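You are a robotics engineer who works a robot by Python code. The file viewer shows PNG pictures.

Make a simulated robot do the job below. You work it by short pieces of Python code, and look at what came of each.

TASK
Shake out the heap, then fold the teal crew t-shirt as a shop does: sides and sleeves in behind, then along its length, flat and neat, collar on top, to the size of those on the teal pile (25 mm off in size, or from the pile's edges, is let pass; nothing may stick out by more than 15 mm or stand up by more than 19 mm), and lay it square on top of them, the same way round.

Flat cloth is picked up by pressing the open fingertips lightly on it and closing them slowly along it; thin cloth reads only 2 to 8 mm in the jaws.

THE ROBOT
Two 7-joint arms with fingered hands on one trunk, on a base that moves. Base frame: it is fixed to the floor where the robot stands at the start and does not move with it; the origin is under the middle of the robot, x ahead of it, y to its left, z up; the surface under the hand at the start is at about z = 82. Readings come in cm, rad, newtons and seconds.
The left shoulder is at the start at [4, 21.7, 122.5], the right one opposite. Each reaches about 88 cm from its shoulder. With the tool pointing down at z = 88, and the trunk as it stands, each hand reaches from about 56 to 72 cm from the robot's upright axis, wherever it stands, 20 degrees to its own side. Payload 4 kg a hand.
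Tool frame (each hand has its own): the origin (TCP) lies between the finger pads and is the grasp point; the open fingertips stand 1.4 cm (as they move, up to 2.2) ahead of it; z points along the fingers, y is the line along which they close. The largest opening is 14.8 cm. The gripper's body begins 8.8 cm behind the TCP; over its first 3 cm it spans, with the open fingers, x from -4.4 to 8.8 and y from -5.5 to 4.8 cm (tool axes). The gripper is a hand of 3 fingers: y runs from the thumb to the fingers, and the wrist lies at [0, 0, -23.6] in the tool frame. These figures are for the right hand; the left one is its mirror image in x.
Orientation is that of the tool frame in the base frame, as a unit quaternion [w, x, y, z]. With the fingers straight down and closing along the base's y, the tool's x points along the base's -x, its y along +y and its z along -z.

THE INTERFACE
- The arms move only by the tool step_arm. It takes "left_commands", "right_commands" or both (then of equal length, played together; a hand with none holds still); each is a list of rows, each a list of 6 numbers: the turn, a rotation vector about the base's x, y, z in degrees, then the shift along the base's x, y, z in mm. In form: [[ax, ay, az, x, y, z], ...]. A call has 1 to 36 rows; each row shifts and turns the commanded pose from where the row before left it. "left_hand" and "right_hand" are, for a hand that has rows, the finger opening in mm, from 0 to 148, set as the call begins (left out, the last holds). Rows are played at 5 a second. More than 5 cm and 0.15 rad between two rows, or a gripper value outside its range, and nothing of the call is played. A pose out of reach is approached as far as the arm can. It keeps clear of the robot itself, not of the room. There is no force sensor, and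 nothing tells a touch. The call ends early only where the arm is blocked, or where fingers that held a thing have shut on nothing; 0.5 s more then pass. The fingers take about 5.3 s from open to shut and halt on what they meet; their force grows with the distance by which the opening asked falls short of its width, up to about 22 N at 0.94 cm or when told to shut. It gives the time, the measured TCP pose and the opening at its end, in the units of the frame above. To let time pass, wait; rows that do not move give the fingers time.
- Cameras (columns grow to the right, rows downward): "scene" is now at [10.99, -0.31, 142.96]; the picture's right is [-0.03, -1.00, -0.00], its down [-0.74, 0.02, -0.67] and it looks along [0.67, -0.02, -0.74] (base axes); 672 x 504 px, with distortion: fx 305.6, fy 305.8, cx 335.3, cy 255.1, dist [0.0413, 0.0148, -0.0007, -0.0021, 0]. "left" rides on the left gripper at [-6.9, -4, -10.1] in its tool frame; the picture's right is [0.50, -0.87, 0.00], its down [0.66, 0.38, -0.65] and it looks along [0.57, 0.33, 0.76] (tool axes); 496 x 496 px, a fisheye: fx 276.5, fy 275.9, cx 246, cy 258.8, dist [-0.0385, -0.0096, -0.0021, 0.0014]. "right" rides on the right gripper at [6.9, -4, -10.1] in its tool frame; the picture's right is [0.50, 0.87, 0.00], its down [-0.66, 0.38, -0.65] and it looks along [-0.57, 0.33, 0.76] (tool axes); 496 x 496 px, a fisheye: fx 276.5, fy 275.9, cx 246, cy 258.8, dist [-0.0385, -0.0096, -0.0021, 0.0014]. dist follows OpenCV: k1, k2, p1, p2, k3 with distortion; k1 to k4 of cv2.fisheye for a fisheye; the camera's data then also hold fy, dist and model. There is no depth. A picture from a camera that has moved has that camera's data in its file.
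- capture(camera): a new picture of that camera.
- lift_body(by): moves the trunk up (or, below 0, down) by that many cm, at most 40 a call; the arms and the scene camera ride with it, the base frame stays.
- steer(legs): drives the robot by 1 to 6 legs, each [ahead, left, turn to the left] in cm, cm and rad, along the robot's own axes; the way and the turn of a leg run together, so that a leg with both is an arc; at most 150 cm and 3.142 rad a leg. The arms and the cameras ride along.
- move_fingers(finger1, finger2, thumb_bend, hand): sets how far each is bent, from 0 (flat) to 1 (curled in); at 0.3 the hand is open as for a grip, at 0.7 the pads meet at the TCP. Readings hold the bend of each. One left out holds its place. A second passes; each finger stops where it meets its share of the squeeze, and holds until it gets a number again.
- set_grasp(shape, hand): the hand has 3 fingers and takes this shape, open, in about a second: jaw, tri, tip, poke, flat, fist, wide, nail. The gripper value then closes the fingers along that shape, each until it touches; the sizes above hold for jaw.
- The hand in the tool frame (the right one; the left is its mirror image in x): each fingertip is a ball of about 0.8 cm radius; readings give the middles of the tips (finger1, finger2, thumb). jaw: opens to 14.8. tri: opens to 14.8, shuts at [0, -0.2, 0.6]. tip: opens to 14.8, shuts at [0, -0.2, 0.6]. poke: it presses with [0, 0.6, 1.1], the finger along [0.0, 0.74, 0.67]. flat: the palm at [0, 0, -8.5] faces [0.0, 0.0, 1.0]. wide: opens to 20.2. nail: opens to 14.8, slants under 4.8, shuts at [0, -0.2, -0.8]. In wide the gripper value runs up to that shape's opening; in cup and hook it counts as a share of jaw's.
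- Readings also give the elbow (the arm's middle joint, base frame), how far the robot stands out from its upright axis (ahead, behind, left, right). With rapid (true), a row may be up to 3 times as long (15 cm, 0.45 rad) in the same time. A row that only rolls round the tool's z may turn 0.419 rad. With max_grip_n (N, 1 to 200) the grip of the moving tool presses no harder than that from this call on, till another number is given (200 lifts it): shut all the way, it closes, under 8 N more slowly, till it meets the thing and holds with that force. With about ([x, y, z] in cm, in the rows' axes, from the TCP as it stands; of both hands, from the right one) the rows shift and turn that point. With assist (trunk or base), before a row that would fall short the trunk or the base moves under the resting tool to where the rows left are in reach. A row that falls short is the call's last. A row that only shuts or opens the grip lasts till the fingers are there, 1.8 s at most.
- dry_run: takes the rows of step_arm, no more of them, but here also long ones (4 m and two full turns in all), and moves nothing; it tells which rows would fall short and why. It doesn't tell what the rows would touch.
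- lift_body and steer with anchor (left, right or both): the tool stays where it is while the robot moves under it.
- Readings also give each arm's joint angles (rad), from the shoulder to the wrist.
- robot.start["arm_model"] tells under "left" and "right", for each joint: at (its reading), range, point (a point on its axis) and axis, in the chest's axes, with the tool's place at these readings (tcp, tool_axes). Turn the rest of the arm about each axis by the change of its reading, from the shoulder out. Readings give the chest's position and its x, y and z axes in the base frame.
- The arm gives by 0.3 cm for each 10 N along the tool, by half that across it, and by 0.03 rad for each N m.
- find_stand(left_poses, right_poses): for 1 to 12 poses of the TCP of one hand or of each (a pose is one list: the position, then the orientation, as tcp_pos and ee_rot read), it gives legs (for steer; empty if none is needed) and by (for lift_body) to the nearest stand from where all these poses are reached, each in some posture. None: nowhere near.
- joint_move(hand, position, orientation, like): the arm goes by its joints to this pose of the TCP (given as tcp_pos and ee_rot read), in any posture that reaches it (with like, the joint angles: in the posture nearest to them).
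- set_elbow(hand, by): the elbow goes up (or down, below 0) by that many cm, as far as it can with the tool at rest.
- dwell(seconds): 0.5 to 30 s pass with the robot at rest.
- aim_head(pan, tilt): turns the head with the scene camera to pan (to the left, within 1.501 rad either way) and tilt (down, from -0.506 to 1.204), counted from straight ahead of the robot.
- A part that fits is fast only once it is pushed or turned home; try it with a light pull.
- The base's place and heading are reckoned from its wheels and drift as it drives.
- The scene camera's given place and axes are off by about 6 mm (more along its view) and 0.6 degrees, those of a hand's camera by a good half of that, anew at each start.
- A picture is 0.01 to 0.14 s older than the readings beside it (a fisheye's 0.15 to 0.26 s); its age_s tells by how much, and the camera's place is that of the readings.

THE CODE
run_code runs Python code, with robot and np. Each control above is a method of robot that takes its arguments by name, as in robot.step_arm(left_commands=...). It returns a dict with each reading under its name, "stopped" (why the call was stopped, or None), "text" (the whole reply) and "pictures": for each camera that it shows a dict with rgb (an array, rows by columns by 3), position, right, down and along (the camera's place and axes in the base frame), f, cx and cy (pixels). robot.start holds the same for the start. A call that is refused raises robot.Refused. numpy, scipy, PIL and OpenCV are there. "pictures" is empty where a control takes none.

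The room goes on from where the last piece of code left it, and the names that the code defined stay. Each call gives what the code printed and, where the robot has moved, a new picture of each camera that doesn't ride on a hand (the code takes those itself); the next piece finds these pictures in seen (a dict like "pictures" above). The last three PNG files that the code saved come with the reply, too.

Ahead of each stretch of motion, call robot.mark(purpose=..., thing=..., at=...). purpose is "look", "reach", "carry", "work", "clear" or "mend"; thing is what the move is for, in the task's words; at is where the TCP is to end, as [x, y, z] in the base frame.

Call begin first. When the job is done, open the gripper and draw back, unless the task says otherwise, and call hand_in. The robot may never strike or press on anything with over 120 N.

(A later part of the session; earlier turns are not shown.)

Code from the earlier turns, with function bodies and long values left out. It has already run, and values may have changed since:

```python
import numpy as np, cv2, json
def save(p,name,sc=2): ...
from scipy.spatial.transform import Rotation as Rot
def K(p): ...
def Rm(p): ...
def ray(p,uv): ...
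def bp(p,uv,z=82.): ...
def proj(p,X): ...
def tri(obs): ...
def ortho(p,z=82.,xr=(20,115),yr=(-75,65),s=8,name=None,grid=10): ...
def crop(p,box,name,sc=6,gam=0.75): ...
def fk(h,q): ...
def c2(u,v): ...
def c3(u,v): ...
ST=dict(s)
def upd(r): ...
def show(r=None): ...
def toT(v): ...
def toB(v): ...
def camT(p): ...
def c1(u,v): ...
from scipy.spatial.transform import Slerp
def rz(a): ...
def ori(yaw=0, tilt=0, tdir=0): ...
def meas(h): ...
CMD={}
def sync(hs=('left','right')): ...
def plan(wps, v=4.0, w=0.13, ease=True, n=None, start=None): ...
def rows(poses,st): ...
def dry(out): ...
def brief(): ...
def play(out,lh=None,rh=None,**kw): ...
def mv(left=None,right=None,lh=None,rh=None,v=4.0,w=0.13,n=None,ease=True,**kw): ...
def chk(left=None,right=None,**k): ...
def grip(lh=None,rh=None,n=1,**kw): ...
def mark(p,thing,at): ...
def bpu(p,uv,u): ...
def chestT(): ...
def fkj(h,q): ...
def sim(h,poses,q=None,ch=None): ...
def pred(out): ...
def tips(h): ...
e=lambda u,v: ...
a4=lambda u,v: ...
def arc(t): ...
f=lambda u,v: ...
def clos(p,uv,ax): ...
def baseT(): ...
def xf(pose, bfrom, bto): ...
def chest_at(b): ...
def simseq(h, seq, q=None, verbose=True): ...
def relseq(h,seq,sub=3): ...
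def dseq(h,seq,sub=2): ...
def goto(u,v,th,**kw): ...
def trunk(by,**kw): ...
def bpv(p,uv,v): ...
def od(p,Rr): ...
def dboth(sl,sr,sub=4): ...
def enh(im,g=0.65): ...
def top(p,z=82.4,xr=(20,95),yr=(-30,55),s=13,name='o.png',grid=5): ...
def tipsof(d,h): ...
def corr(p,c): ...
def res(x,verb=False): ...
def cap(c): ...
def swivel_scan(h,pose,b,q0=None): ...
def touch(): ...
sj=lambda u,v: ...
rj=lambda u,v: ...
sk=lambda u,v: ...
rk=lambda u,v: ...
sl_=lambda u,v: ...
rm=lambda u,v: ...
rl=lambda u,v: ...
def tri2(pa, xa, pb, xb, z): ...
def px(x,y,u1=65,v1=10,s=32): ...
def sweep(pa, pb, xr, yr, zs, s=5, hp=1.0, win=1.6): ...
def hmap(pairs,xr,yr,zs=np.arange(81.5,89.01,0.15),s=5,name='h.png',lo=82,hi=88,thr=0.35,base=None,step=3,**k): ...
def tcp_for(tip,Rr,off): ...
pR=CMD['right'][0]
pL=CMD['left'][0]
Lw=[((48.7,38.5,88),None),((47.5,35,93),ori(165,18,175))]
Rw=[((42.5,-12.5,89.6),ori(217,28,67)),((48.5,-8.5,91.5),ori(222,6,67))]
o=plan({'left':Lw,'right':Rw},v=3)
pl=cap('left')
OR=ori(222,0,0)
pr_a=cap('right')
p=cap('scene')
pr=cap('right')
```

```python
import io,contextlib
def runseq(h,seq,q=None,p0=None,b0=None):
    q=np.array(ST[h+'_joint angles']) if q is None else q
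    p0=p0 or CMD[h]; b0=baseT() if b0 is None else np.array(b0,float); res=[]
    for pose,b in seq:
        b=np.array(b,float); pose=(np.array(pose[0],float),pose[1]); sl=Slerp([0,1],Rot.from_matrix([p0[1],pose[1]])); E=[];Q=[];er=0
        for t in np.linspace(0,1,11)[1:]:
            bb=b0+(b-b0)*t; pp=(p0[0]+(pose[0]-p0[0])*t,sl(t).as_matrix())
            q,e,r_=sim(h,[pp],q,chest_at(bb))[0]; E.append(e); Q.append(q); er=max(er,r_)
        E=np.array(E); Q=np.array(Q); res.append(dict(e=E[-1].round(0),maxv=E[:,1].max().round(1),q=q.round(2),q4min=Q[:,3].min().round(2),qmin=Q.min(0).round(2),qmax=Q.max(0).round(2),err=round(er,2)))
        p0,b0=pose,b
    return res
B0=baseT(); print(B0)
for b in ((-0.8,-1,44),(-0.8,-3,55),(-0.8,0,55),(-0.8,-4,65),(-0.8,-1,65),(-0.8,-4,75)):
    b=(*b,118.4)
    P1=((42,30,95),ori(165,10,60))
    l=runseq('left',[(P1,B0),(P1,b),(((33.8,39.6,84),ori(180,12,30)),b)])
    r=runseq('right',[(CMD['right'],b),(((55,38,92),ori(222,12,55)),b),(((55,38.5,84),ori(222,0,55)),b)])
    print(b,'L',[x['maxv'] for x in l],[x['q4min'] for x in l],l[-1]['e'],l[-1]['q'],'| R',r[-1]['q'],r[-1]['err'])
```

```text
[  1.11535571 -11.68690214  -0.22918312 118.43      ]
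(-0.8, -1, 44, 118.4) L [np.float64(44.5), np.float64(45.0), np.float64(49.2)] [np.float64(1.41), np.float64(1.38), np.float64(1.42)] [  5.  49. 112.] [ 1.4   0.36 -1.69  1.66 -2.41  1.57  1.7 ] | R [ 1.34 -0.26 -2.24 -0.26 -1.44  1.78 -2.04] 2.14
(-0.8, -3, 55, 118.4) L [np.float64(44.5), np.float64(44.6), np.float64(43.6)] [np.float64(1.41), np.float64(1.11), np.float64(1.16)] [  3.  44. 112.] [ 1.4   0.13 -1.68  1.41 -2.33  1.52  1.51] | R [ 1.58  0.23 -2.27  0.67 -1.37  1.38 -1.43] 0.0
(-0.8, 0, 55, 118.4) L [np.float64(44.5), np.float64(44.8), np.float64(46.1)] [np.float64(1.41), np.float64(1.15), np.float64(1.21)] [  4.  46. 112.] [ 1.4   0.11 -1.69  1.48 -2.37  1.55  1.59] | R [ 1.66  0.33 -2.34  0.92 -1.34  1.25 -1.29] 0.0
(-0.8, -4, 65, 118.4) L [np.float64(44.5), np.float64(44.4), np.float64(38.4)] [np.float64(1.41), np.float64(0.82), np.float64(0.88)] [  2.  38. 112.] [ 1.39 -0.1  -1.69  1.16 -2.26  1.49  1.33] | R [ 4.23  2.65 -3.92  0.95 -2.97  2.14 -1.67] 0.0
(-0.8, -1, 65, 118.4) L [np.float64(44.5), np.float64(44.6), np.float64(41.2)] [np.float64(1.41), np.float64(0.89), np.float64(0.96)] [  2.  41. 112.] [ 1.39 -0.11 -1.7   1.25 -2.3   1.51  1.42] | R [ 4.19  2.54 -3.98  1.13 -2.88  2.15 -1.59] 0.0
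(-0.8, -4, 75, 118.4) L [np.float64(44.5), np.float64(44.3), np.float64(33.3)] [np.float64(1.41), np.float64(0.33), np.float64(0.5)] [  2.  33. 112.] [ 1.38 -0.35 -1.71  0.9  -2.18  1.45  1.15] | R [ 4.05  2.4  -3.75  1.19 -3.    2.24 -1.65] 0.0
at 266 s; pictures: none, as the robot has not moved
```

```python
def swivel(h,q,dz,ch=None):
    # null-space move that changes the elbow height by dz
    q=np.array(q,float); P0,R0_,pts,J=fkj(h,q); z0=pts[3][2]
    for i in range(400):
        P,Rt,pts,J=fkj(h,q)
        if (pts[3][2]-z0)*np.sign(dz)>=abs(dz): break
        n=np.linalg.svd(J)[2][-1]; d=fkj(h,q+0.01*n)[2][3][2]-pts[3][2]
        e=np.r_[(P0-P)/30,Rot.from_matrix(R0_@Rt.T).as_rotvec()]
        q=q+0.01*n*np.sign(d*dz)+J.T@np.linalg.solve(J@J.T+1e-4*np.eye(6),e)
    return q
def show(h,seq,**k):
    for (pose,b),x in zip(seq,runseq(h,seq,**k)):
        print(h[0],np.round(pose[0],0),np.round(b[:3],0),'e',x['e'],'maxv',x['maxv'],'q',x['q'],'q2min',x['qmin'][1],'q4',x['qmin'][3],x['qmax'][3],'q5',x['qmin'][4],'err',x['err'])
S1=(-0.8,-2,68,118.4); S2=(-0.8,-14,0,118.4)
PL1=((39,30,95),ori(100,10,20)); PR1=((55,9,95),ori(140,18,45))
GL=ori(45,12,10); GR=ori(75,12,175)
seqL=[(PL1,B0),(PL1,S1),(((33,40,90),GL),S1),(((32.5,40.8,84.2),GL),S1),(((34,39,98),ori(25,8,40)),S1),(((34.5,20,108),ori(0,10,60)),S1),(((34.5,20,108),ori(0,10,60)),S2),(((35,-2,101),ori(-25,15,70)),S2),(((35.3,-13,87),ori(-45,20,70)),S2)]
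seqR=[(PR1,B0),(PR1,S1),(((55,37,91),ori(80,8,175)),S1),(((56,39,84.2),GR),S1),(((55,38,98),ori(95,5,120)),S1),(((56,20,108),ori(120,20,60)),S1),(((56,20,108),ori(120,20,60)),S2),(((56.5,-2,101),ori(145,20,80)),S2),(((57,-13,87),ori(165,25,90)),S2)]
q0=np.array(ST['left_joint angles'])
for dz in (0,10,-12):
    print('dz',dz); show('left',seqL,q=swivel('left',q0,dz) if dz else q0)
show('right',seqR)
```

```text
dz 0
l [39 30 95] [  1. -12.  -0.] e [ 13.  46. 120.] maxv 46.1 q [ 1.86  1.43 -1.9   2.22 -2.26  1.74  0.44] q2min 1.04 q4 1.43 2.22 q5 -2.26 err 0.0
l [39 30 95] [-1. -2. 68.] e [  8.  34. 121.] maxv 46.5 q [ 1.68 -0.39 -1.73  1.12 -1.96  1.55  0.05] q2min -0.39 q4 1.12 2.15 q5 -2.21 err 0.0
l [33 40 90] [-1. -2. 68.] e [  1.  40. 119.] maxv 40.5 q [ 1.62 -0.14 -1.84  1.23 -1.89  1.34 -0.98] q2min -0.36 q4 1.14 1.23 q5 -1.96 err 0.0
l [32. 41. 84.] [-1. -2. 68.] e [  1.  40. 115.] maxv 40.5 q [ 1.51 -0.14 -1.88  1.17 -1.93  1.26 -0.98] q2min -0.14 q4 1.17 1.23 q5 -1.93 err 0.0
l [34 39 98] [-1. -2. 68.] e [  4.  37. 126.] maxv 40.2 q [ 1.8  -0.25 -1.85  1.12 -1.77  1.53 -1.44] q2min -0.25 q4 1.12 1.18 q5 -1.91 err 0.0
l [ 34.  20. 108.] [-1. -2. 68.] e [  8.  29. 135.] maxv 36.8 q [ 2.11 -0.44 -1.65  1.36 -1.7   1.67 -1.5 ] q2min -0.44 q4 1.17 1.36 q5 -1.77 err 0.0
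l [ 34.  20. 108.] [ -1. -14.   0.] e [ 17.  40. 132.] maxv 39.6 q [ 2.43  1.1  -2.13  2.3  -1.94  1.96 -1.14] q2min -0.31 q4 1.45 2.3 q5 -1.94 err 0.0
l [ 35  -2 101] [ -1. -14.   0.] e [ 35.  18. 134.] maxv 38.3 q [ 2.05  0.36 -1.91  2.26 -1.88  1.73 -0.76] q2min 0.36 q4 2.26 2.37 q5 -1.92 err 0.0
l [ 35. -13.  87.] [ -1. -14.   0.] e [ 39.   2. 124.] maxv 16.7 q [ 1.76 -0.09 -2.08  1.94 -2.04  1.63 -0.87] q2min -0.09 q4 1.94 2.24 q5 -2.04 err 0.0
dz 10
l [39 30 95] [  1. -12.  -0.] e [ 17.  41. 135.] maxv 40.8 q [ 2.71  0.98 -3.14  2.22 -1.84  0.94  0.79] q2min 0.74 q4 1.43 2.22 q5 -1.84 err 0.0
l [39 30 95] [-1. -2. 68.] e [  9.  31. 128.] maxv 40.7 q [ 1.92 -0.47 -2.09  1.12 -1.37  1.18  0.08] q2min -0.47 q4 1.12 2.15 q5 -1.79 err 0.0
l [33 40 90] [-1. -2. 68.] e [  3.  39. 125.] maxv 38.5 q [ 1.79 -0.21 -2.14  1.23 -1.47  1.05 -0.95] q2min -0.44 q4 1.14 1.23 q5 -1.47 err 0.0
l [32. 41. 84.] [-1. -2. 68.] e [  3.  39. 120.] maxv 38.8 q [ 1.68 -0.22 -2.19  1.17 -1.51  0.97 -0.94] q2min -0.22 q4 1.17 1.23 q5 -1.51 err 0.0
l [34 39 98] [-1. -2. 68.] e [  5.  35. 129.] maxv 38.6 q [ 1.94 -0.3  -2.1   1.12 -1.4   1.31 -1.44] q2min -0.3 q4 1.12 1.18 q5 -1.5 err 0.0
l [ 34.  20. 108.] [-1. -2. 68.] e [  7.  25. 139.] maxv 34.4 q [ 2.3  -0.47 -1.82  1.36 -1.36  1.43 -1.51] q2min -0.47 q4 1.17 1.36 q5 -1.4 err 0.0
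l [ 34.  20. 108.] [ -1. -14.   0.] e [ 14.  36. 140.] maxv 36.0 q [ 2.78  0.91 -2.64  2.3  -1.67  1.53 -1.04] q2min -0.35 q4 1.45 2.3 q5 -1.67 err 0.0
l [ 35  -2 101] [ -1. -14.   0.] e [ 32.  14. 141.] maxv 34.5 q [ 2.3   0.23 -2.21  2.26 -1.61  1.3  -0.69] q2min 0.23 q4 2.26 2.37 q5 -1.66 err 0.0
l [ 35. -13.  87.] [ -1. -14.   0.] e [ 37.  -2. 130.] maxv 12.4 q [ 1.96 -0.23 -2.29  1.94 -1.75  1.24 -0.76] q2min -0.23 q4 1.94 2.24 q5 -1.75 err 0.0
dz -12
l [39 30 95] [  1. -12.  -0.] e [ 16.  42. 104.] maxv 42.5 q [ 0.43  1.09 -0.1   2.22 -3.12  2.78 -0.39] q2min 0.98 q4 1.43 2.22 q5 -3.39 err 0.0
l [39 30 95] [-1. -2. 68.] e [  9.  30. 108.] maxv 42.8 q [ 1.17 -0.49 -1.    1.12 -3.29  2.39 -0.62] q2min -0.49 q4 1.12 2.15 q5 -3.29 err 0.0
l [33 40 90] [-1. -2. 68.] e [  1.  37. 105.] maxv 37.2 q [ 1.15 -0.19 -1.09  1.23 -2.94  2.11 -1.5 ] q2min -0.46 q4 1.14 1.23 q5 -3.25 err 0.0
l [32. 41. 84.] [-1. -2. 68.] e [  1.  36. 102.] maxv 37.1 q [ 1.05 -0.18 -1.08  1.17 -2.97  1.99 -1.51] q2min -0.18 q4 1.17 1.23 q5 -2.97 err 0.0
l [34 39 98] [-1. -2. 68.] e [  5.  37. 114.] maxv 37.5 q [ 1.41 -0.27 -1.19  1.12 -2.8   2.22 -1.83] q2min -0.27 q4 1.12 1.18 q5 -2.96 err 0.0
l [ 34.  20. 108.] [-1. -2. 68.] e [ 10.  31. 123.] maxv 37.1 q [ 1.67 -0.5  -1.22  1.36 -2.68  2.46 -1.89] q2min -0.5 q4 1.17 1.36 q5 -2.8 err 0.0
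l [ 34.  20. 108.] [ -1. -14.   0.] e [ 22.  40. 120.] maxv 39.8 q [ 1.6   1.12 -1.08  2.3  -2.61  2.82 -1.64] q2min -0.36 q4 1.45 2.3 q5 -2.7 err 0.0
l [ 35  -2 101] [ -1. -14.   0.] e [ 38.  19. 117.] maxv 38.4 q [ 1.51  0.38 -1.3   2.26 -2.76  2.86 -1.42] q2min 0.38 q4 2.26 2.37 q5 -2.76 err 0.0
l [ 35. -13.  87.] [ -1. -14.   0.] e [ 39.   7. 108.] maxv 17.6 q [ 1.3   0.04 -1.61  1.94 -2.92  2.61 -1.53] q2min 0.04 q4 1.94 2.24 q5 -2.92 err 0.0
r [55  9 95] [  1. -12.  -0.] e [ 39. -21. 125.] maxv -20.8 q [ 1.8  -0.27 -2.    1.12 -1.62  1.13  0.16] q2min -0.27 q4 1.12 1.3 q5 -1.62 err 0.0
r [55  9 95] [-1. -2. 68.] e [ 51. -21. 104.] maxv -20.5 q [ 2.83  2.03 -2.49  2.36 -2.87  2.41 -0.17] q2min -0.09 q4 1.3 2.36 q5 -2.87 err 0.04
r [55 37 91] [-1. -2. 68.] e [ 50.  12. 106.] maxv 11.5 q [ 4.18  2.5  -3.68  1.16 -3.2   2.6   0.5 ] q2min 1.95 q4 1.16 2.29 q5 -3.2 err 0.0
r [56. 39. 84.] [-1. -2. 68.] e [ 47.  15. 104.] maxv 14.6 q [ 4.16  2.64 -3.52  0.84 -3.22  2.36  0.53] q2min 2.51 q4 0.84 1.14 q5 -3.22 err 0.0
r [55 38 98] [-1. -2. 68.] e [ 51.  11. 110.] maxv 14.1 q [ 4.32  2.44 -3.79  1.28 -3.16  2.65  0.32] q2min 2.44 q4 0.91 1.28 q5 -3.22 err 0.0
r [ 56  20 108] [-1. -2. 68.] e [ 57.  -8. 113.] maxv 9.3 q [ 4.    1.91 -3.38  2.07 -2.84  2.65  0.13] q2min 1.91 q4 1.4 2.07 q5 -3.14 err 0.0
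r [ 56  20 108] [ -1. -14.   0.] e [ 14. -70. 125.] maxv -7.4 q [ 11.66  14.54  11.5    0.8   -8.11  13.66 -12.24] q2min 2.09 q4 0.14 1.98 q5 -8.11 err 144.45
r [ 56.  -2. 101.] [ -1. -14.   0.] e [ 30. -11. 112.] maxv -9.8 q [17.11 10.11  7.01 18.1  -9.16 16.57  3.23] q2min 9.41 q4 18.1 20.65 q5 -9.35 err 37.81
r [ 57 -13  87] [ -1. -14.   0.] e [ 30. -17. 102.] maxv -11.0 q [16.79  9.89  6.94 17.98 -8.98 16.62  2.58] q2min 9.89 q4 17.96 18.06 q5 -9.14 err 0.0
at 266 s; pictures: none, as the robot has not moved
```

```python
Sa=(-0.8,-14,40,118.4); S1=(-0.8,-2,67,118.4)
PL0=((46,35.5,94),ori(120,24,80)); PR0=((53,2,96),ori(180,10,50))
PL1=((35,38,94),ori(70,10,20)); PR1=((53,26,95),ori(110,20,60))
seqL=[(PL0,B0),(PL0,Sa),(PL1,Sa),(PL1,S1),(((33,40,90),GL),S1),(((32.5,40.8,84.2),GL),S1),(((33.5,39,92),ori(35,8,20)),S1),(((34,33,99),ori(5,8,60)),S1),(((34.5,28,93),ori(-25,12,70)),S1),(((35,24.5,87),ori(-40,20,70)),S1)]
seqR=[(PR0,B0),(PR0,Sa),(PR1,Sa),(PR1,S1),(((55,37,91),ori(80,8,175)),S1),(((56,39,84.2),GR),S1),(((55.5,38,92),ori(85,8,160)),S1),(((56,33,99),ori(115,8,110)),S1),(((56.5,28,93),ori(145,12,100)),S1),(((57,24.5,87),ori(160,20,100)),S1)]
show('left',seqL); show('right',seqR)
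print(dboth(seqL[:6],seqR[:6],3))
```

```text
l [46. 36. 94.] [  1. -12.  -0.] e [ 23.  42. 122.] maxv 42.5 q [ 1.88  1.14 -2.08  1.94 -2.49  1.9   0.72] q2min 1.01 q4 1.37 1.94 q5 -2.49 err 0.0
l [46. 36. 94.] [ -1. -14.  40.] e [ 17.  28. 120.] maxv 41.7 q [ 1.65  0.05 -1.88  0.97 -2.26  1.67  0.29] q2min 0.05 q4 0.97 1.87 q5 -2.45 err 0.0
l [35 38 94] [ -1. -14.  40.] e [  4.  39. 122.] maxv 38.8 q [ 1.69  0.52 -1.82  1.42 -1.97  1.49 -0.57] q2min 0.11 q4 1.07 1.42 q5 -2.25 err 0.0
l [35 38 94] [-1. -2. 67.] e [  4.  39. 121.] maxv 39.3 q [ 1.66 -0.2  -1.76  1.18 -1.95  1.51 -0.58] q2min -0.2 q4 1.18 1.4 q5 -1.96 err 0.0
l [33 40 90] [-1. -2. 67.] e [  1.  41. 119.] maxv 41.0 q [ 1.59 -0.11 -1.8   1.25 -1.94  1.38 -0.97] q2min -0.19 q4 1.19 1.25 q5 -1.95 err 0.0
l [32. 41. 84.] [-1. -2. 67.] e [  1.  41. 115.] maxv 41.0 q [ 1.49 -0.11 -1.84  1.2  -1.99  1.3  -0.98] q2min -0.11 q4 1.2 1.25 q5 -1.99 err 0.0
l [34. 39. 92.] [-1. -2. 67.] e [  3.  39. 121.] maxv 40.8 q [ 1.66 -0.18 -1.83  1.18 -1.88  1.46 -1.2 ] q2min -0.18 q4 1.18 1.2 q5 -1.98 err 0.0
l [34 33 99] [-1. -2. 67.] e [  5.  36. 127.] maxv 39.1 q [ 1.85 -0.29 -1.82  1.27 -1.81  1.58 -1.61] q2min -0.29 q4 1.19 1.27 q5 -1.87 err 0.0
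l [34. 28. 93.] [-1. -2. 67.] e [  8.  33. 125.] maxv 35.7 q [ 1.81 -0.4  -1.91  1.37 -1.89  1.48 -1.86] q2min -0.4 q4 1.28 1.37 q5 -1.89 err 0.0
l [35. 24. 87.] [-1. -2. 67.] e [ 11.  30. 122.] maxv 33.1 q [ 1.75 -0.53 -2.05  1.42 -2.05  1.39 -1.83] q2min -0.53 q4 1.37 1.42 q5 -2.05 err 0.0
r [53  2 96] [  1. -12.  -0.] e [ 40. -26. 128.] maxv -25.7 q [ 1.86 -0.13 -2.    1.29 -1.56  1.25 -0.61] q2min -0.13 q4 1.29 1.32 q5 -1.56 err 0.0
r [53  2 96] [ -1. -14.  40.] e [ 51. -27. 131.] maxv -26.0 q [ 2.06  0.69 -2.28  1.88 -1.77  1.17 -0.12] q2min -0.05 q4 1.36 1.88 q5 -1.77 err 0.0
r [53 26 95] [ -1. -14.  40.] e [ 46.  -8. 125.] maxv -7.8 q [ 1.77  0.19 -2.04  1.17 -1.73  1.14  1.01] q2min 0.19 q4 1.17 1.83 q5 -1.76 err 0.0
r [53 26 95] [-1. -2. 67.] e [ 56.  -7. 126.] maxv -6.3 q [ 2.18  1.19 -2.39  2.09 -2.16  1.24  1.4 ] q2min 0.29 q4 1.3 2.09 q5 -2.16 err 0.0
r [55 37 91] [-1. -2. 67.] e [ 52.  11. 123.] maxv 10.9 q [ 1.79  0.73 -2.22  1.14 -1.45  1.44  1.16] q2min 0.73 q4 1.14 2.01 q5 -2.08 err 0.0
r [56. 39. 84.] [-1. -2. 67.] e [ 50.  15. 117.] maxv 14.6 q [ 1.57  0.62 -2.15  0.81 -1.34  1.45  1.02] q2min 0.62 q4 0.81 1.11 q5 -1.44 err 0.0
r [56. 38. 92.] [-1. -2. 67.] e [ 52.  11. 123.] maxv 14.2 q [ 1.8   0.73 -2.2   1.12 -1.45  1.43  1.06] q2min 0.64 q4 0.85 1.12 q5 -1.45 err 0.0
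r [56 33 99] [-1. -2. 67.] e [ 55.   3. 128.] maxv 10.1 q [ 2.06  0.93 -2.25  1.48 -1.61  1.42  0.72] q2min 0.75 q4 1.16 1.48 q5 -1.61 err 0.0
r [56. 28. 93.] [-1. -2. 67.] e [ 56.  -3. 125.] maxv 2.1 q [ 2.02  1.12 -2.29  1.7  -1.72  1.21  0.34] q2min 0.95 q4 1.51 1.7 q5 -1.72 err 0.0
r [57. 24. 87.] [-1. -2. 67.] e [ 57.  -9. 121.] maxv -4.0 q [ 1.9   1.29 -2.31  1.79 -1.76  0.93  0.13] q2min 1.14 q4 1.71 1.79 q5 -1.76 err 0.0
every row is in reach
at 266 s; pictures: scene
```

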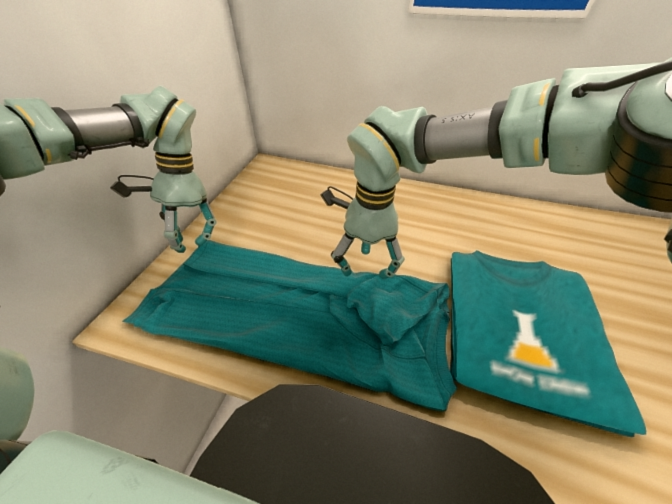

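```python
for P,th,v0 in ((((47.5,33,94),ori(135,28,103)),35,-14),(((47.5,34,94),ori(135,28,105)),34,-15),(((47,34,94),ori(140,26,108)),34,-15)):
    Sa=(-0.8,v0,th,118.4)
    show('left',[(P,B0),(P,Sa),(PL1,Sa),(PL1,S1)])
show('right',[(PR0,B0),(PR0,Sa),(((53,24,95),ori(110,24,60)),Sa),(((53,24,95),ori(110,24,60)),S1),(((55,37,91),ori(80,8,175)),S1)])
```

```text
l [48. 33. 94.] [  1. -12.  -0.] e [ 29.  38. 123.] maxv 39.3 q [ 1.84  0.94 -2.1   1.75 -2.41  2.04  0.89] q2min 0.94 q4 1.35 1.75 q5 -2.41 err 0.0
l [48. 33. 94.] [ -1. -14.  35.] e [ 23.  23. 120.] maxv 37.4 q [ 1.64 -0.06 -1.97  0.75 -2.27  1.88  0.39] q2min -0.06 q4 0.75 1.68 q5 -2.39 err 0.0
l [35 38 94] [ -1. -14.  35.] e [  4.  40. 122.] maxv 40.3 q [ 1.71  0.65 -1.84  1.53 -1.99  1.48 -0.51] q2min 0.05 q4 0.94 1.53 q5 -2.27 err 0.0
l [35 38 94] [-1. -2. 67.] e [  4.  39. 121.] maxv 40.5 q [ 1.66 -0.2  -1.76  1.18 -1.94  1.51 -0.58] q2min -0.2 q4 1.18 1.5 q5 -1.98 err 0.0
l [48. 34. 94.] [  1. -12.  -0.] e [ 28.  38. 123.] maxv 39.3 q [ 1.85  0.95 -2.1   1.72 -2.4   2.04  0.85] q2min 0.95 q4 1.35 1.72 q5 -2.4 err 0.0
l [48. 34. 94.] [ -1. -15.  34.] e [ 23.  23. 119.] maxv 37.6 q [ 1.63 -0.04 -1.98  0.68 -2.26  1.87  0.32] q2min -0.04 q4 0.68 1.65 q5 -2.38 err 0.0
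l [35 38 94] [ -1. -15.  34.] e [  4.  40. 122.] maxv 39.6 q [ 1.71  0.68 -1.84  1.51 -1.98  1.48 -0.53] q2min 0.08 q4 0.9 1.51 q5 -2.26 err 0.0
l [35 38 94] [-1. -2. 67.] e [  4.  39. 121.] maxv 40.1 q [ 1.66 -0.2  -1.76  1.18 -1.94  1.51 -0.58] q2min -0.2 q4 1.18 1.49 q5 -1.98 err 0.0
l [47 34 94] [  1. -12.  -0.] e [ 28.  39. 123.] maxv 39.4 q [ 1.84  0.97 -2.08  1.72 -2.38  2.05  0.91] q2min 0.97 q4 1.35 1.72 q5 -2.38 err 0.0
l [47 34 94] [ -1. -15.  34.] e [ 23.  23. 120.] maxv 38.1 q [ 1.63 -0.02 -1.97  0.68 -2.24  1.89  0.37] q2min -0.02 q4 0.68 1.65 q5 -2.36 err 0.0
l [35 38 94] [ -1. -15.  34.] e [  4.  40. 122.] maxv 39.6 q [ 1.71  0.68 -1.84  1.51 -1.98  1.48 -0.53] q2min 0.09 q4 0.89 1.51 q5 -2.24 err 0.0
l [35 38 94] [-1. -2. 67.] e [  4.  39. 121.] maxv 40.1 q [ 1.66 -0.2  -1.76  1.18 -1.94  1.51 -0.58] q2min -0.2 q4 1.18 1.49 q5 -1.98 err 0.0
r [53  2 96] [  1. -12.  -0.] e [ 40. -26. 128.] maxv -25.7 q [ 1.86 -0.13 -2.    1.29 -1.56  1.25 -0.61] q2min -0.13 q4 1.29 1.32 q5 -1.56 err 0.0
r [53  2 96] [ -1. -15.  34.] e [ 49. -27. 131.] maxv -26.0 q [ 2.    0.53 -2.21  1.76 -1.71  1.17 -0.19] q2min -0.06 q4 1.34 1.76 q5 -1.71 err 0.0
r [53 24 95] [ -1. -15.  34.] e [ 45. -11. 124.] maxv -11.1 q [ 1.76  0.11 -2.01  1.18 -1.77  1.06  1.05] q2min 0.11 q4 1.18 1.71 q5 -1.77 err 0.0
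r [53 24 95] [-1. -2. 67.] e [ 56. -10. 124.] maxv -9.2 q [ 2.23  1.29 -2.44  2.19 -2.29  1.25  1.45] q2min 0.23 q4 1.32 2.19 q5 -2.29 err 0.0
r [55 37 91] [-1. -2. 67.] e [ 52.  11. 123.] maxv 11.0 q [ 1.8   0.73 -2.23  1.14 -1.44  1.43  1.16] q2min 0.73 q4 1.14 2.11 q5 -2.2 err 0.0
at 266 s; pictures: none, as the robot has not moved
```

```python
p_ref=cap('scene')
mark('reach','teal t-shirt, hem corners',(55,37,91))
Sa=(-0.8,-14.5,36,118.4)
PL0=((47,33.5,94),ori(132,28,100))
mv(left=[PL0],right=[PR0],lh=36,rh=36)
goto(*Sa[:3],anchor='both'); brief()
PR1=((53,25,95),ori(110,22,60))
o=plan({'left':[PL1],'right':[PR1]}); pred(o)
```

```text
left tcp [48.25 32.58 93.94] err [0. 0. 0.] z-axis [-0.07  0.46 -0.88] w 3.71 elbow [ 22.  24. 121.] q [1.667, -0.014, -1.983, 0.846, -2.255, 1.833, 0.394]
right tcp [53.47  0.86 95.87] err [0. 0. 0.] z-axis [ 0.11  0.13 -0.98] w 3.57 elbow [ 49. -28. 131.] q [2.044, 0.574, -2.255, 1.831, -1.724, 1.145, -0.133]
base [ -0.7 -14.2] 0.609 chest z 118.38 t 275.1 stopped None
left rows 12 elbow end [  4.  40. 122.] max v 40.0 min z 121.0 q end [ 1.72  0.66 -1.86  1.52 -1.96  1.46 -0.52] qmin [ 1.7  0.  -2.   0.9 -2.2  1.5 -0.5] qmax [ 1.7  0.7 -1.9  1.5 -2.   1.8  0.4]
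right rows 12 elbow end [ 45.  -9. 124.] max v -9.0 min z 124.0 q end [ 1.77  0.08 -2.04  1.12 -1.7   1.09  1.  ] qmin [ 1.8  0.1 -2.2  1.1 -1.7  1.1 -0.1] qmax [ 2.   0.6 -2.   1.8 -1.7  1.1  1. ]
at 275 s; pictures: scene
```

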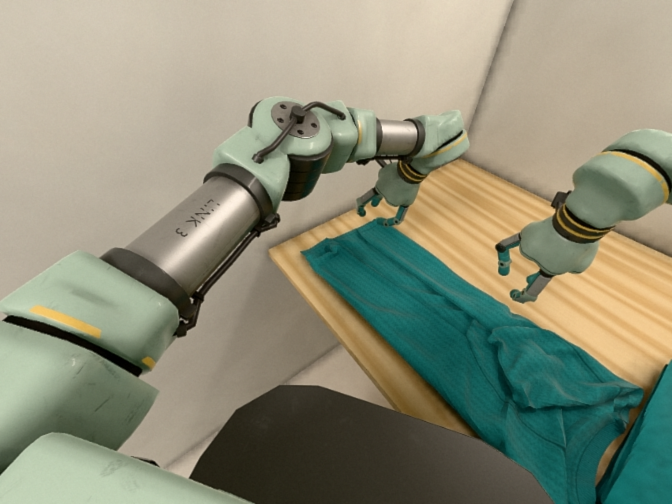

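```python
mv(left=[PL1],right=[PR1])
p=cap('scene'); top(p,z=82.3,xr=(15,75),yr=(-25,55),s=14,name='o2.png')
brief()
```

```text
left tcp [34.82 38.1  94.01] err [-0.18  0.1   0.01] z-axis [ 0.16  0.06 -0.98] w 3.71 elbow [  3.  40. 122.] q [1.733, 0.677, -1.866, 1.559, -1.976, 1.463, -0.494]
right tcp [52.84 25.2  95.02] err [-0.16  0.2   0.02] z-axis [ 0.19  0.32 -0.93] w 3.57 elbow [ 45. -10. 124.] q [1.772, 0.089, -2.023, 1.15, -1.73, 1.107, 1.018]
base [ -0.7 -14.2] 0.609 chest z 118.38 t 278.6 stopped None
at 279 s; pictures: scene, o2.png
```

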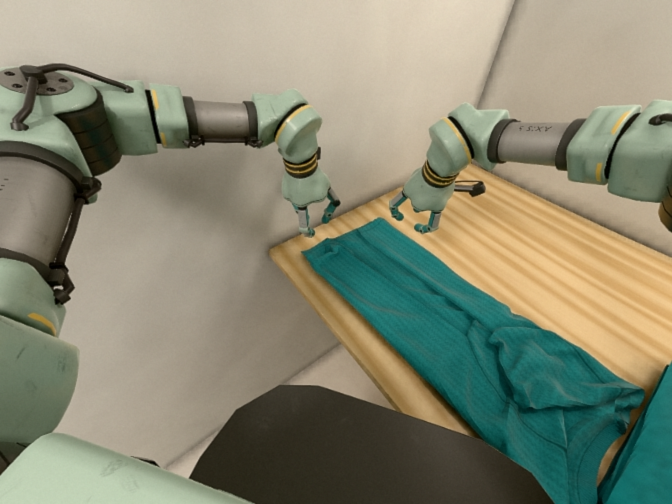

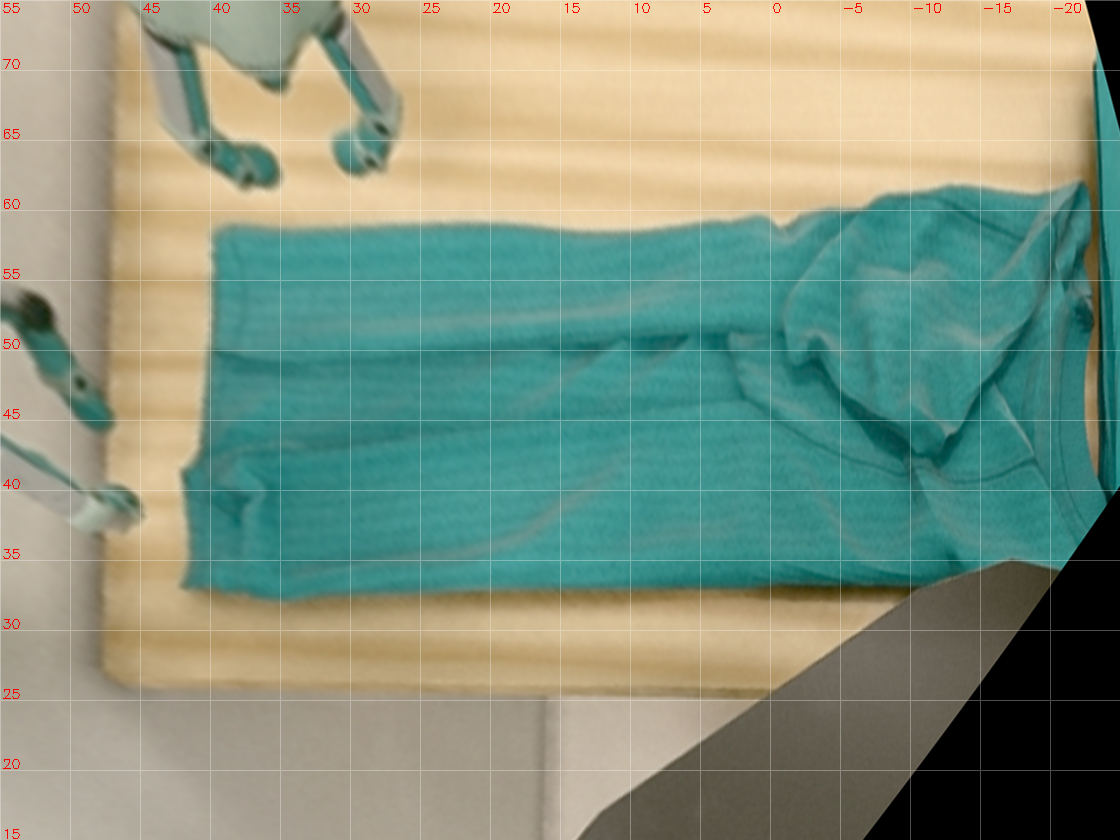

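```python
goto(-0.8,-2.5,66,anchor='both'); brief()
upd(robot.aim_head(pan=-0.55,tilt=0.8))
p=cap('scene'); top(p,z=82.6,xr=(15,75),yr=(-25,55),s=14,name='o2.png')
pl=cap('left'); top(pl,z=83.0,xr=(22,50),yr=(22,52),s=32,name='o.png',grid=2)
```

```text
left tcp [35.65 37.41 94.03] err [0. 0. 0.] z-axis [ 0.16  0.05 -0.98] w 3.71 elbow [  4.  39. 122.] q [1.682, -0.145, -1.778, 1.234, -1.916, 1.48, -0.545]
right tcp [53.4  24.22 95.05] err [0. 0. 0.] z-axis [ 0.19  0.32 -0.93] w 3.57 elbow [ 57.  -9. 126.] q [2.203, 1.157, -2.421, 2.135, -2.201, 1.213, 1.487]
base [-0.6 -2.6] 1.133 chest z 118.4 t 283.9 stopped None
at 285 s; pictures: scene, o2.png, o.png
```

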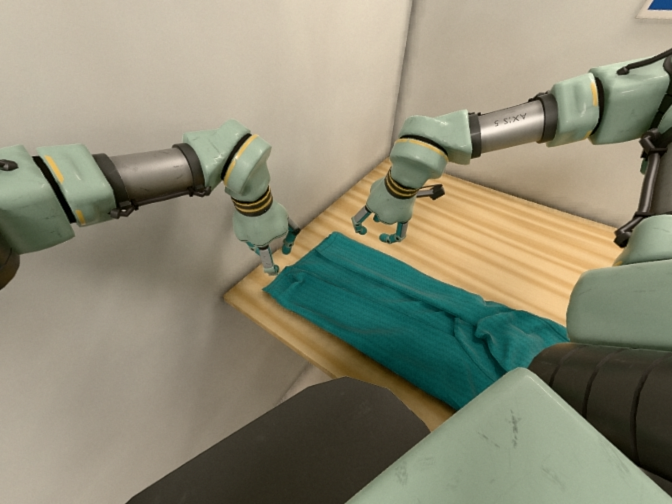

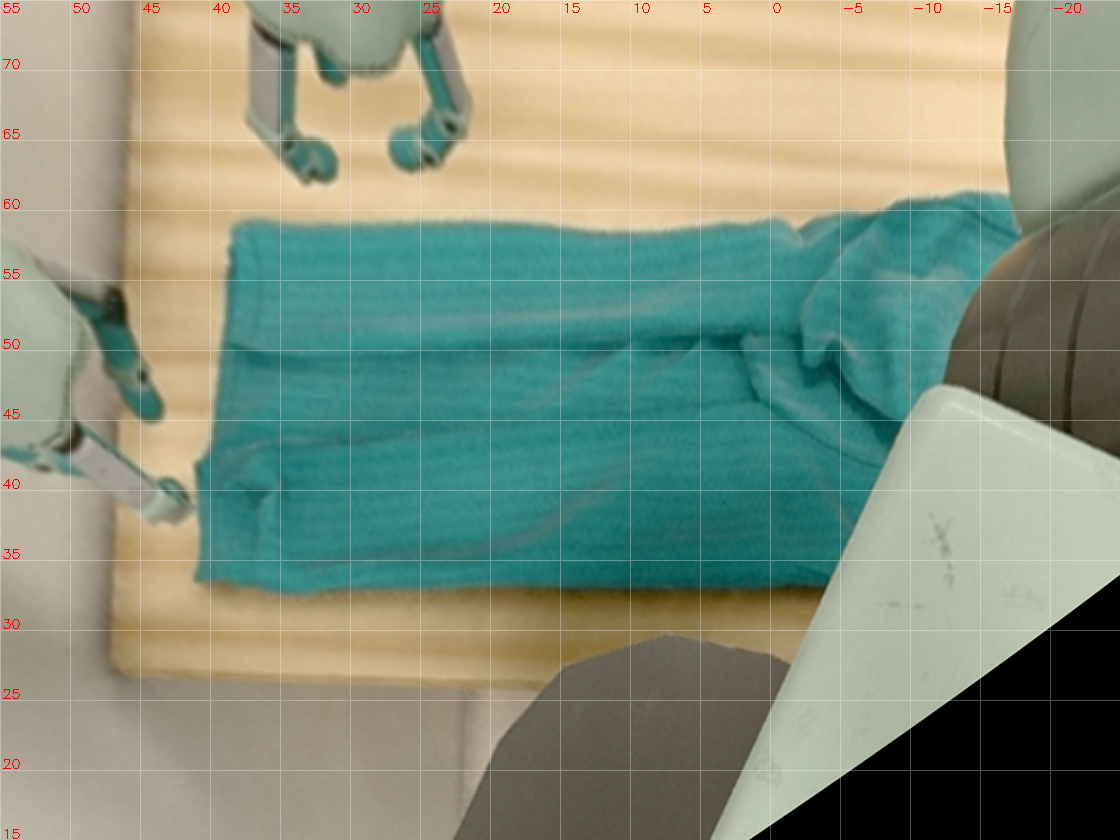

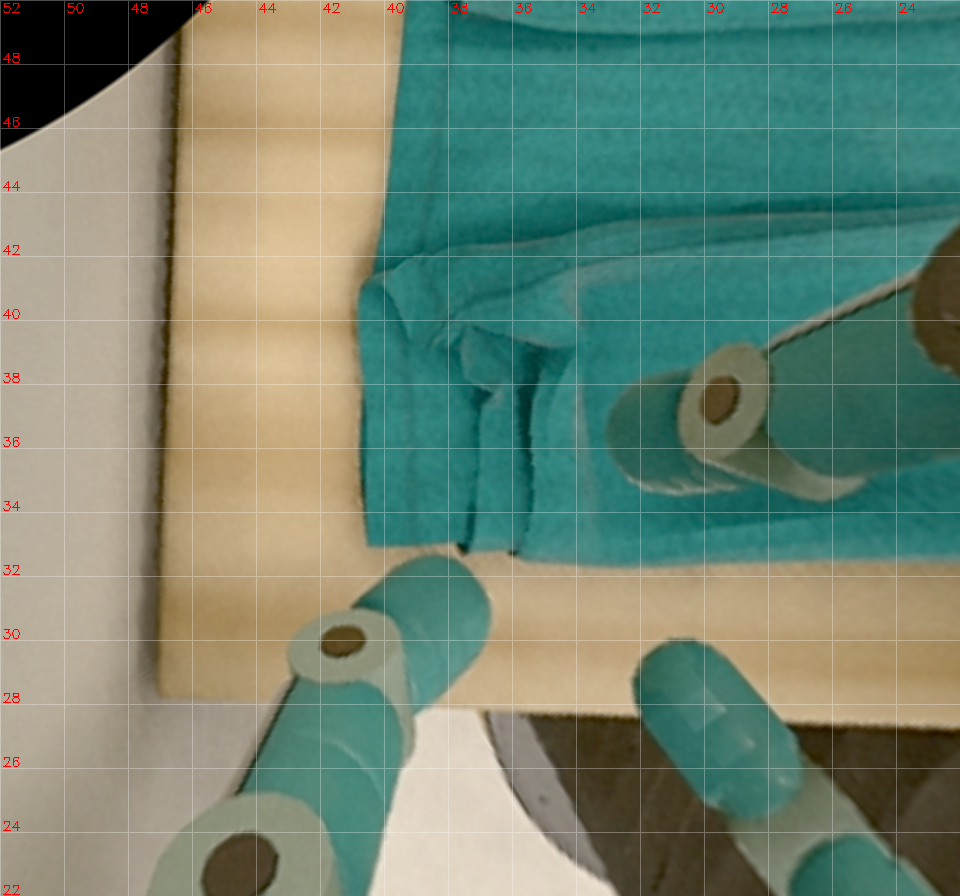

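```python
GL=ori(36,11,10); GR=ori(74,11,176)
TH=(0,-2.55,0.6); F1R=(2.25,1.3,0.6)
aL=tcp_for((35.0,38.6,83.75),GL,TH); aR=tcp_for((56.0,36.0,83.75),GR,F1R)
print(aL,aR)
for h,a,G,ts in (('l',aL,GL,((-2.25,1.3,.6),(2.25,1.3,.6),TH)),('r',aR,GR,(F1R,(-2.25,1.3,.6),TH))): print([(a+G@np.array(t)).round(2) for t in ts])
Lw=[(aL+np.array([0.3,-0.8,7.5]),ori(48,11,12)),(aL+np.array([0,0,3.5]),GL)]
Rw=[(aR+np.array([-1,-3,8.5]),ori(86,3,130)),(aR+np.array([0,0,3.5]),GR)]
o=plan({'left':Lw,'right':Rw}); pred(o); print(max(x[1][1] for x in sim('left',o['left'])))
```

```text
[33.40862747 40.64667954 84.12568116] [57.95215107 37.7987534  84.00708444]
[array([34.55, 43.04, 83.81]), array([30.98, 40.4 , 83.04]), array([35.  , 38.6 , 83.75])]
[array([56.  , 36.  , 83.75]), array([57.22, 40.33, 83.57]), array([60.24, 37.11, 82.94])]
left rows 9 elbow end [  2.  40. 118.] max v 40.0 min z 118.0 q end [ 1.57 -0.07 -1.86  1.21 -1.9   1.32 -1.16] qmin [ 1.6 -0.1 -1.9  1.2 -1.9  1.3 -1.2] qmax [ 1.7 -0.1 -1.8  1.2 -1.9  1.5 -0.6]
right rows 9 elbow end [ 50.  14. 119.] max v 14.0 min z 119.0 q end [ 1.63  0.55 -2.2   0.71 -1.33  1.54  0.96] qmin [ 1.6  0.6 -2.4  0.7 -2.1  1.2  1. ] qmax [ 2.2  1.1 -2.2  2.1 -1.3  1.5  1.5]
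40.391686867633
at 285 s; pictures: none, as the robot has not moved
```

```python
mark('reach','teal t-shirt, hem corners',aR)
mv(left=Lw,right=Rw,v=3.5)
p=cap('scene'); pl=cap('left'); pr=cap('right')
top(pl,z=83.0,xr=(26,44),yr=(30,49),s=46,name='o.png',grid=1)
top(pr,z=83.0,xr=(48,66),yr=(29,48),s=46,name='o3.png',grid=1)
save(p,'s.png'); brief()
```

```text
left tcp [33.19 40.75 87.57] err [-0.22  0.1  -0.06] z-axis [ 0.19  0.04 -0.98] w 3.71 elbow [  1.  41. 118.] q [1.588, -0.059, -1.862, 1.253, -1.909, 1.316, -1.121]
right tcp [57.78 37.92 87.5 ] err [-0.17  0.12 -0.01] z-axis [-0.19  0.01 -0.98] w 3.57 elbow [ 51.  12. 118.] q [1.602, 0.609, -2.03, 0.792, -1.511, 1.581, 1.025]
base [-0.6 -2.6] 1.133 chest z 118.4 t 288.7 stopped None
at 289 s; pictures: scene, o.png, o3.png, s.png
```

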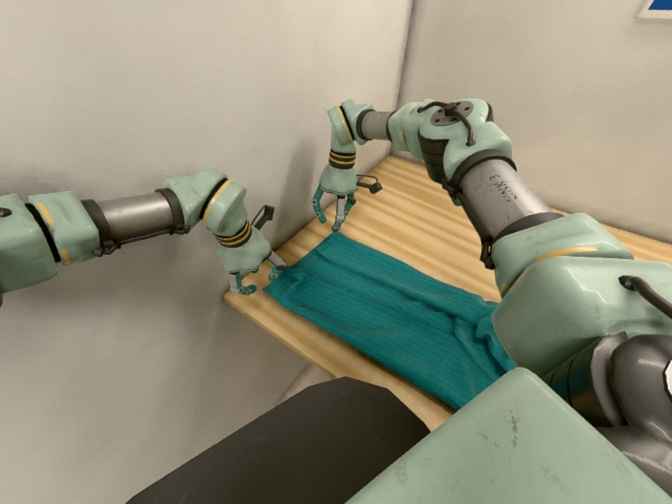

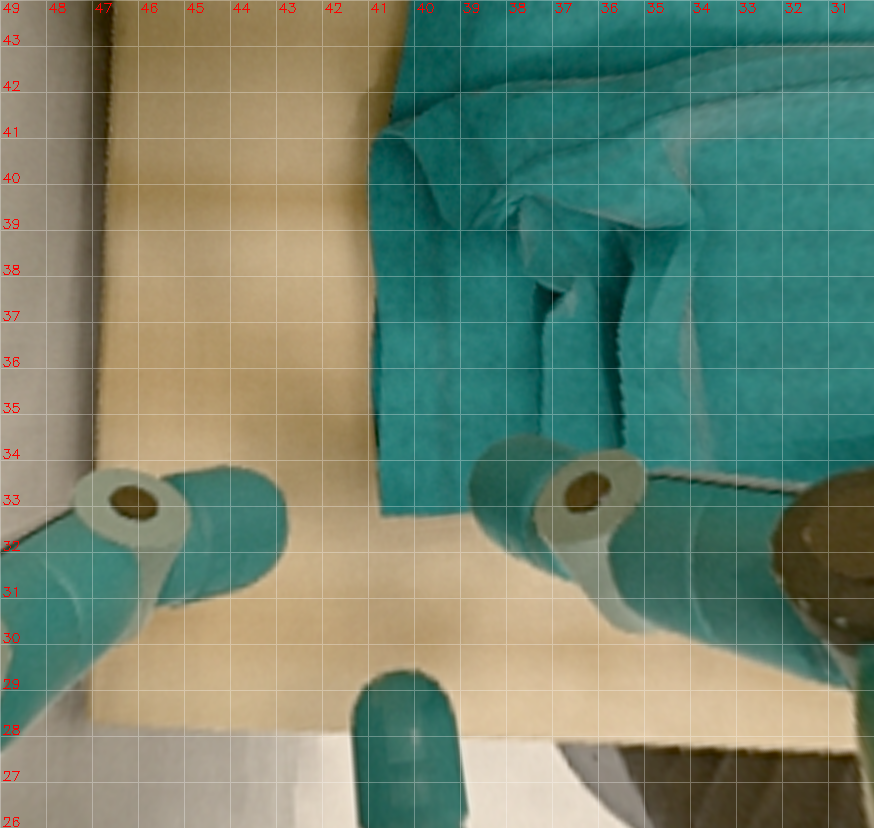

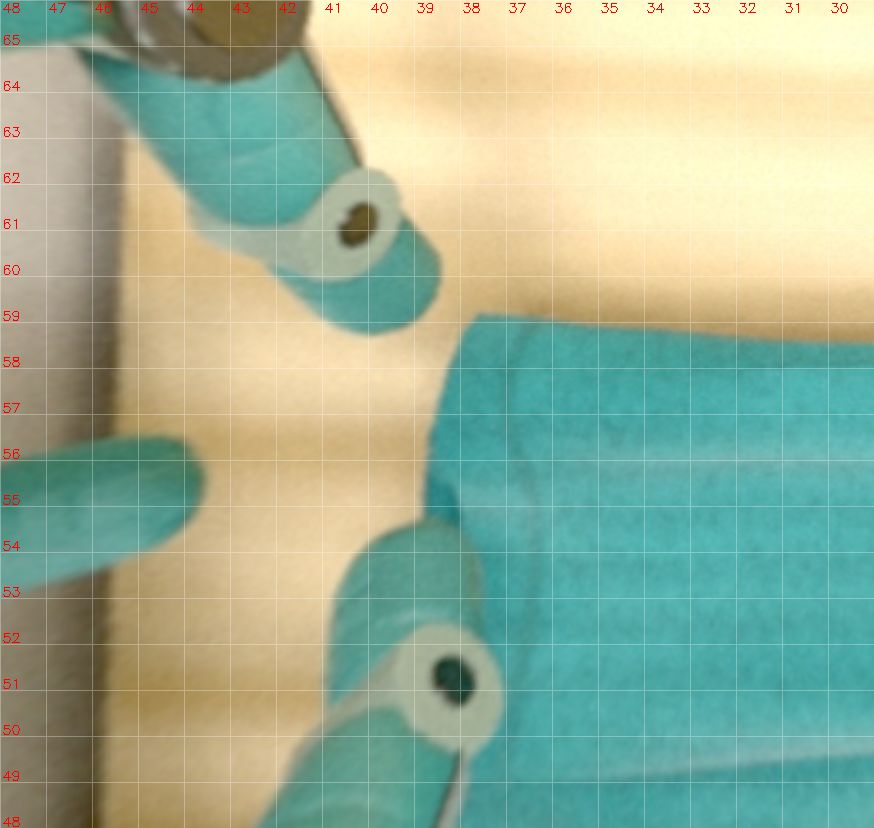

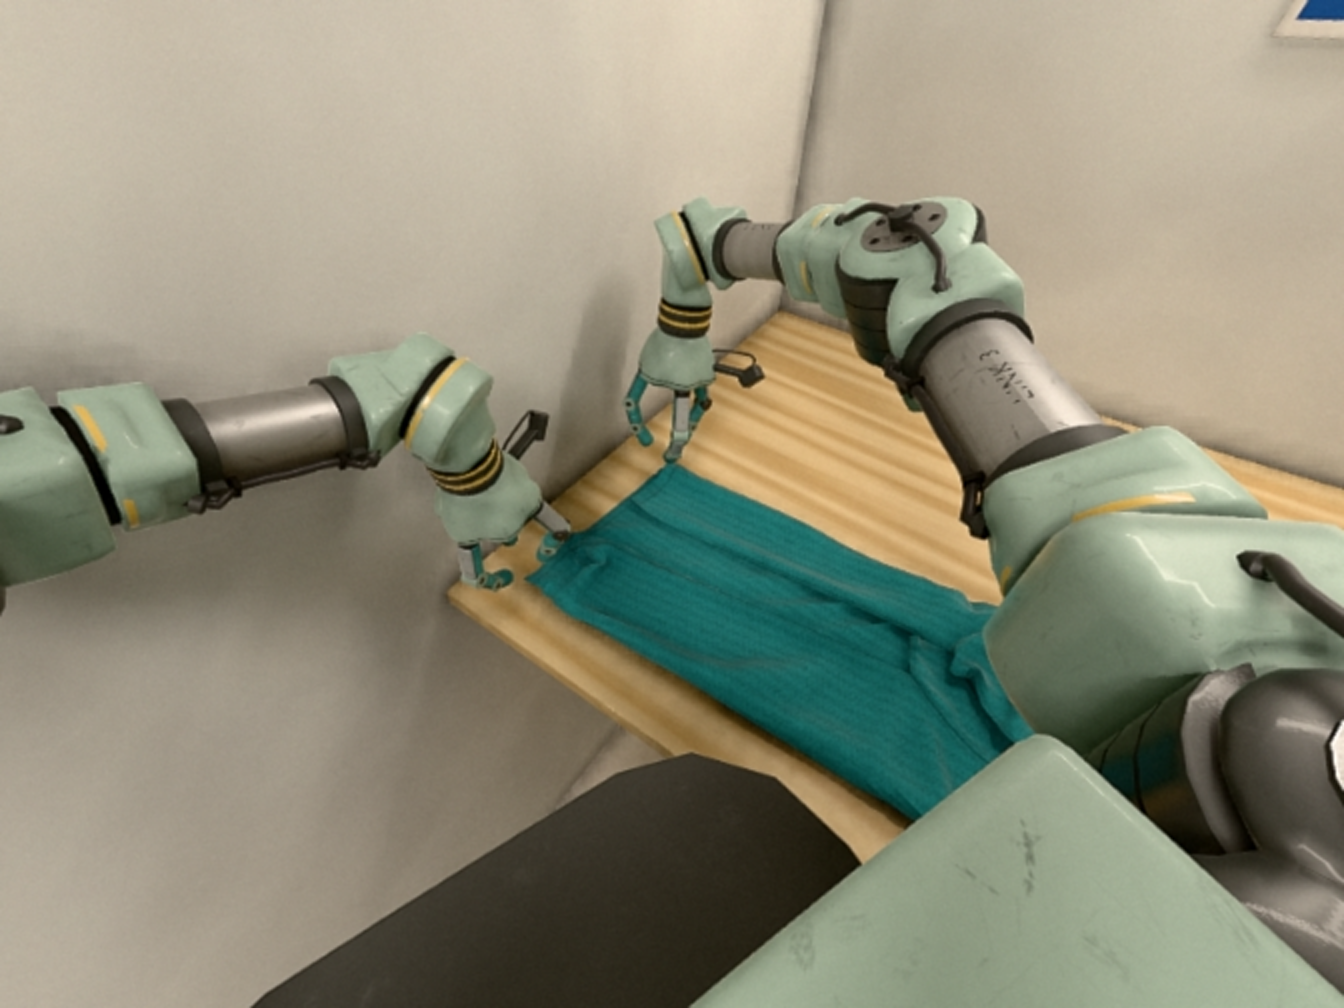

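```python
cmp_=np.array([0.2,-0.1,0])
AL=np.array([34.7,38.85,83.75])+cmp_; AR=np.array([56.9,36.2,83.78])+cmp_
aL=tcp_for(AL,GL,TH); aR=tcp_for(AR,GR,F1R)
mv(left=[(aL,GL)],right=[(aR,GR)],n=4)
touch(); print(tips('left').round(2),tips('right').round(2))
pl=cap('left'); pr=cap('right'); crop(pl,(130,130,370,330),'c.png',4); crop(pr,(130,130,370,330),'c2.png',4)
```

```text
left cmd z 84.13 err [-0.25  0.03 -0.03] tips [[-2.28, 1.31, 0.55], [2.24, 1.34, 0.66], [-0.05, -2.59, 0.61]] 3.71
right cmd z 84.04 err [-0.13  0.18  0.03] tips [[2.14, 1.31, 0.59], [-2.19, 1.31, 0.59], [-0.01, -2.54, 0.61]] 3.57
[[34.2  43.24 83.85]
 [30.63 40.62 82.96]
 [34.72 38.78 83.72]] [[56.99 36.4  83.82]
 [58.17 40.56 83.64]
 [61.2  37.4  83.  ]]
at 290 s; pictures: scene, c.png, c2.png
```

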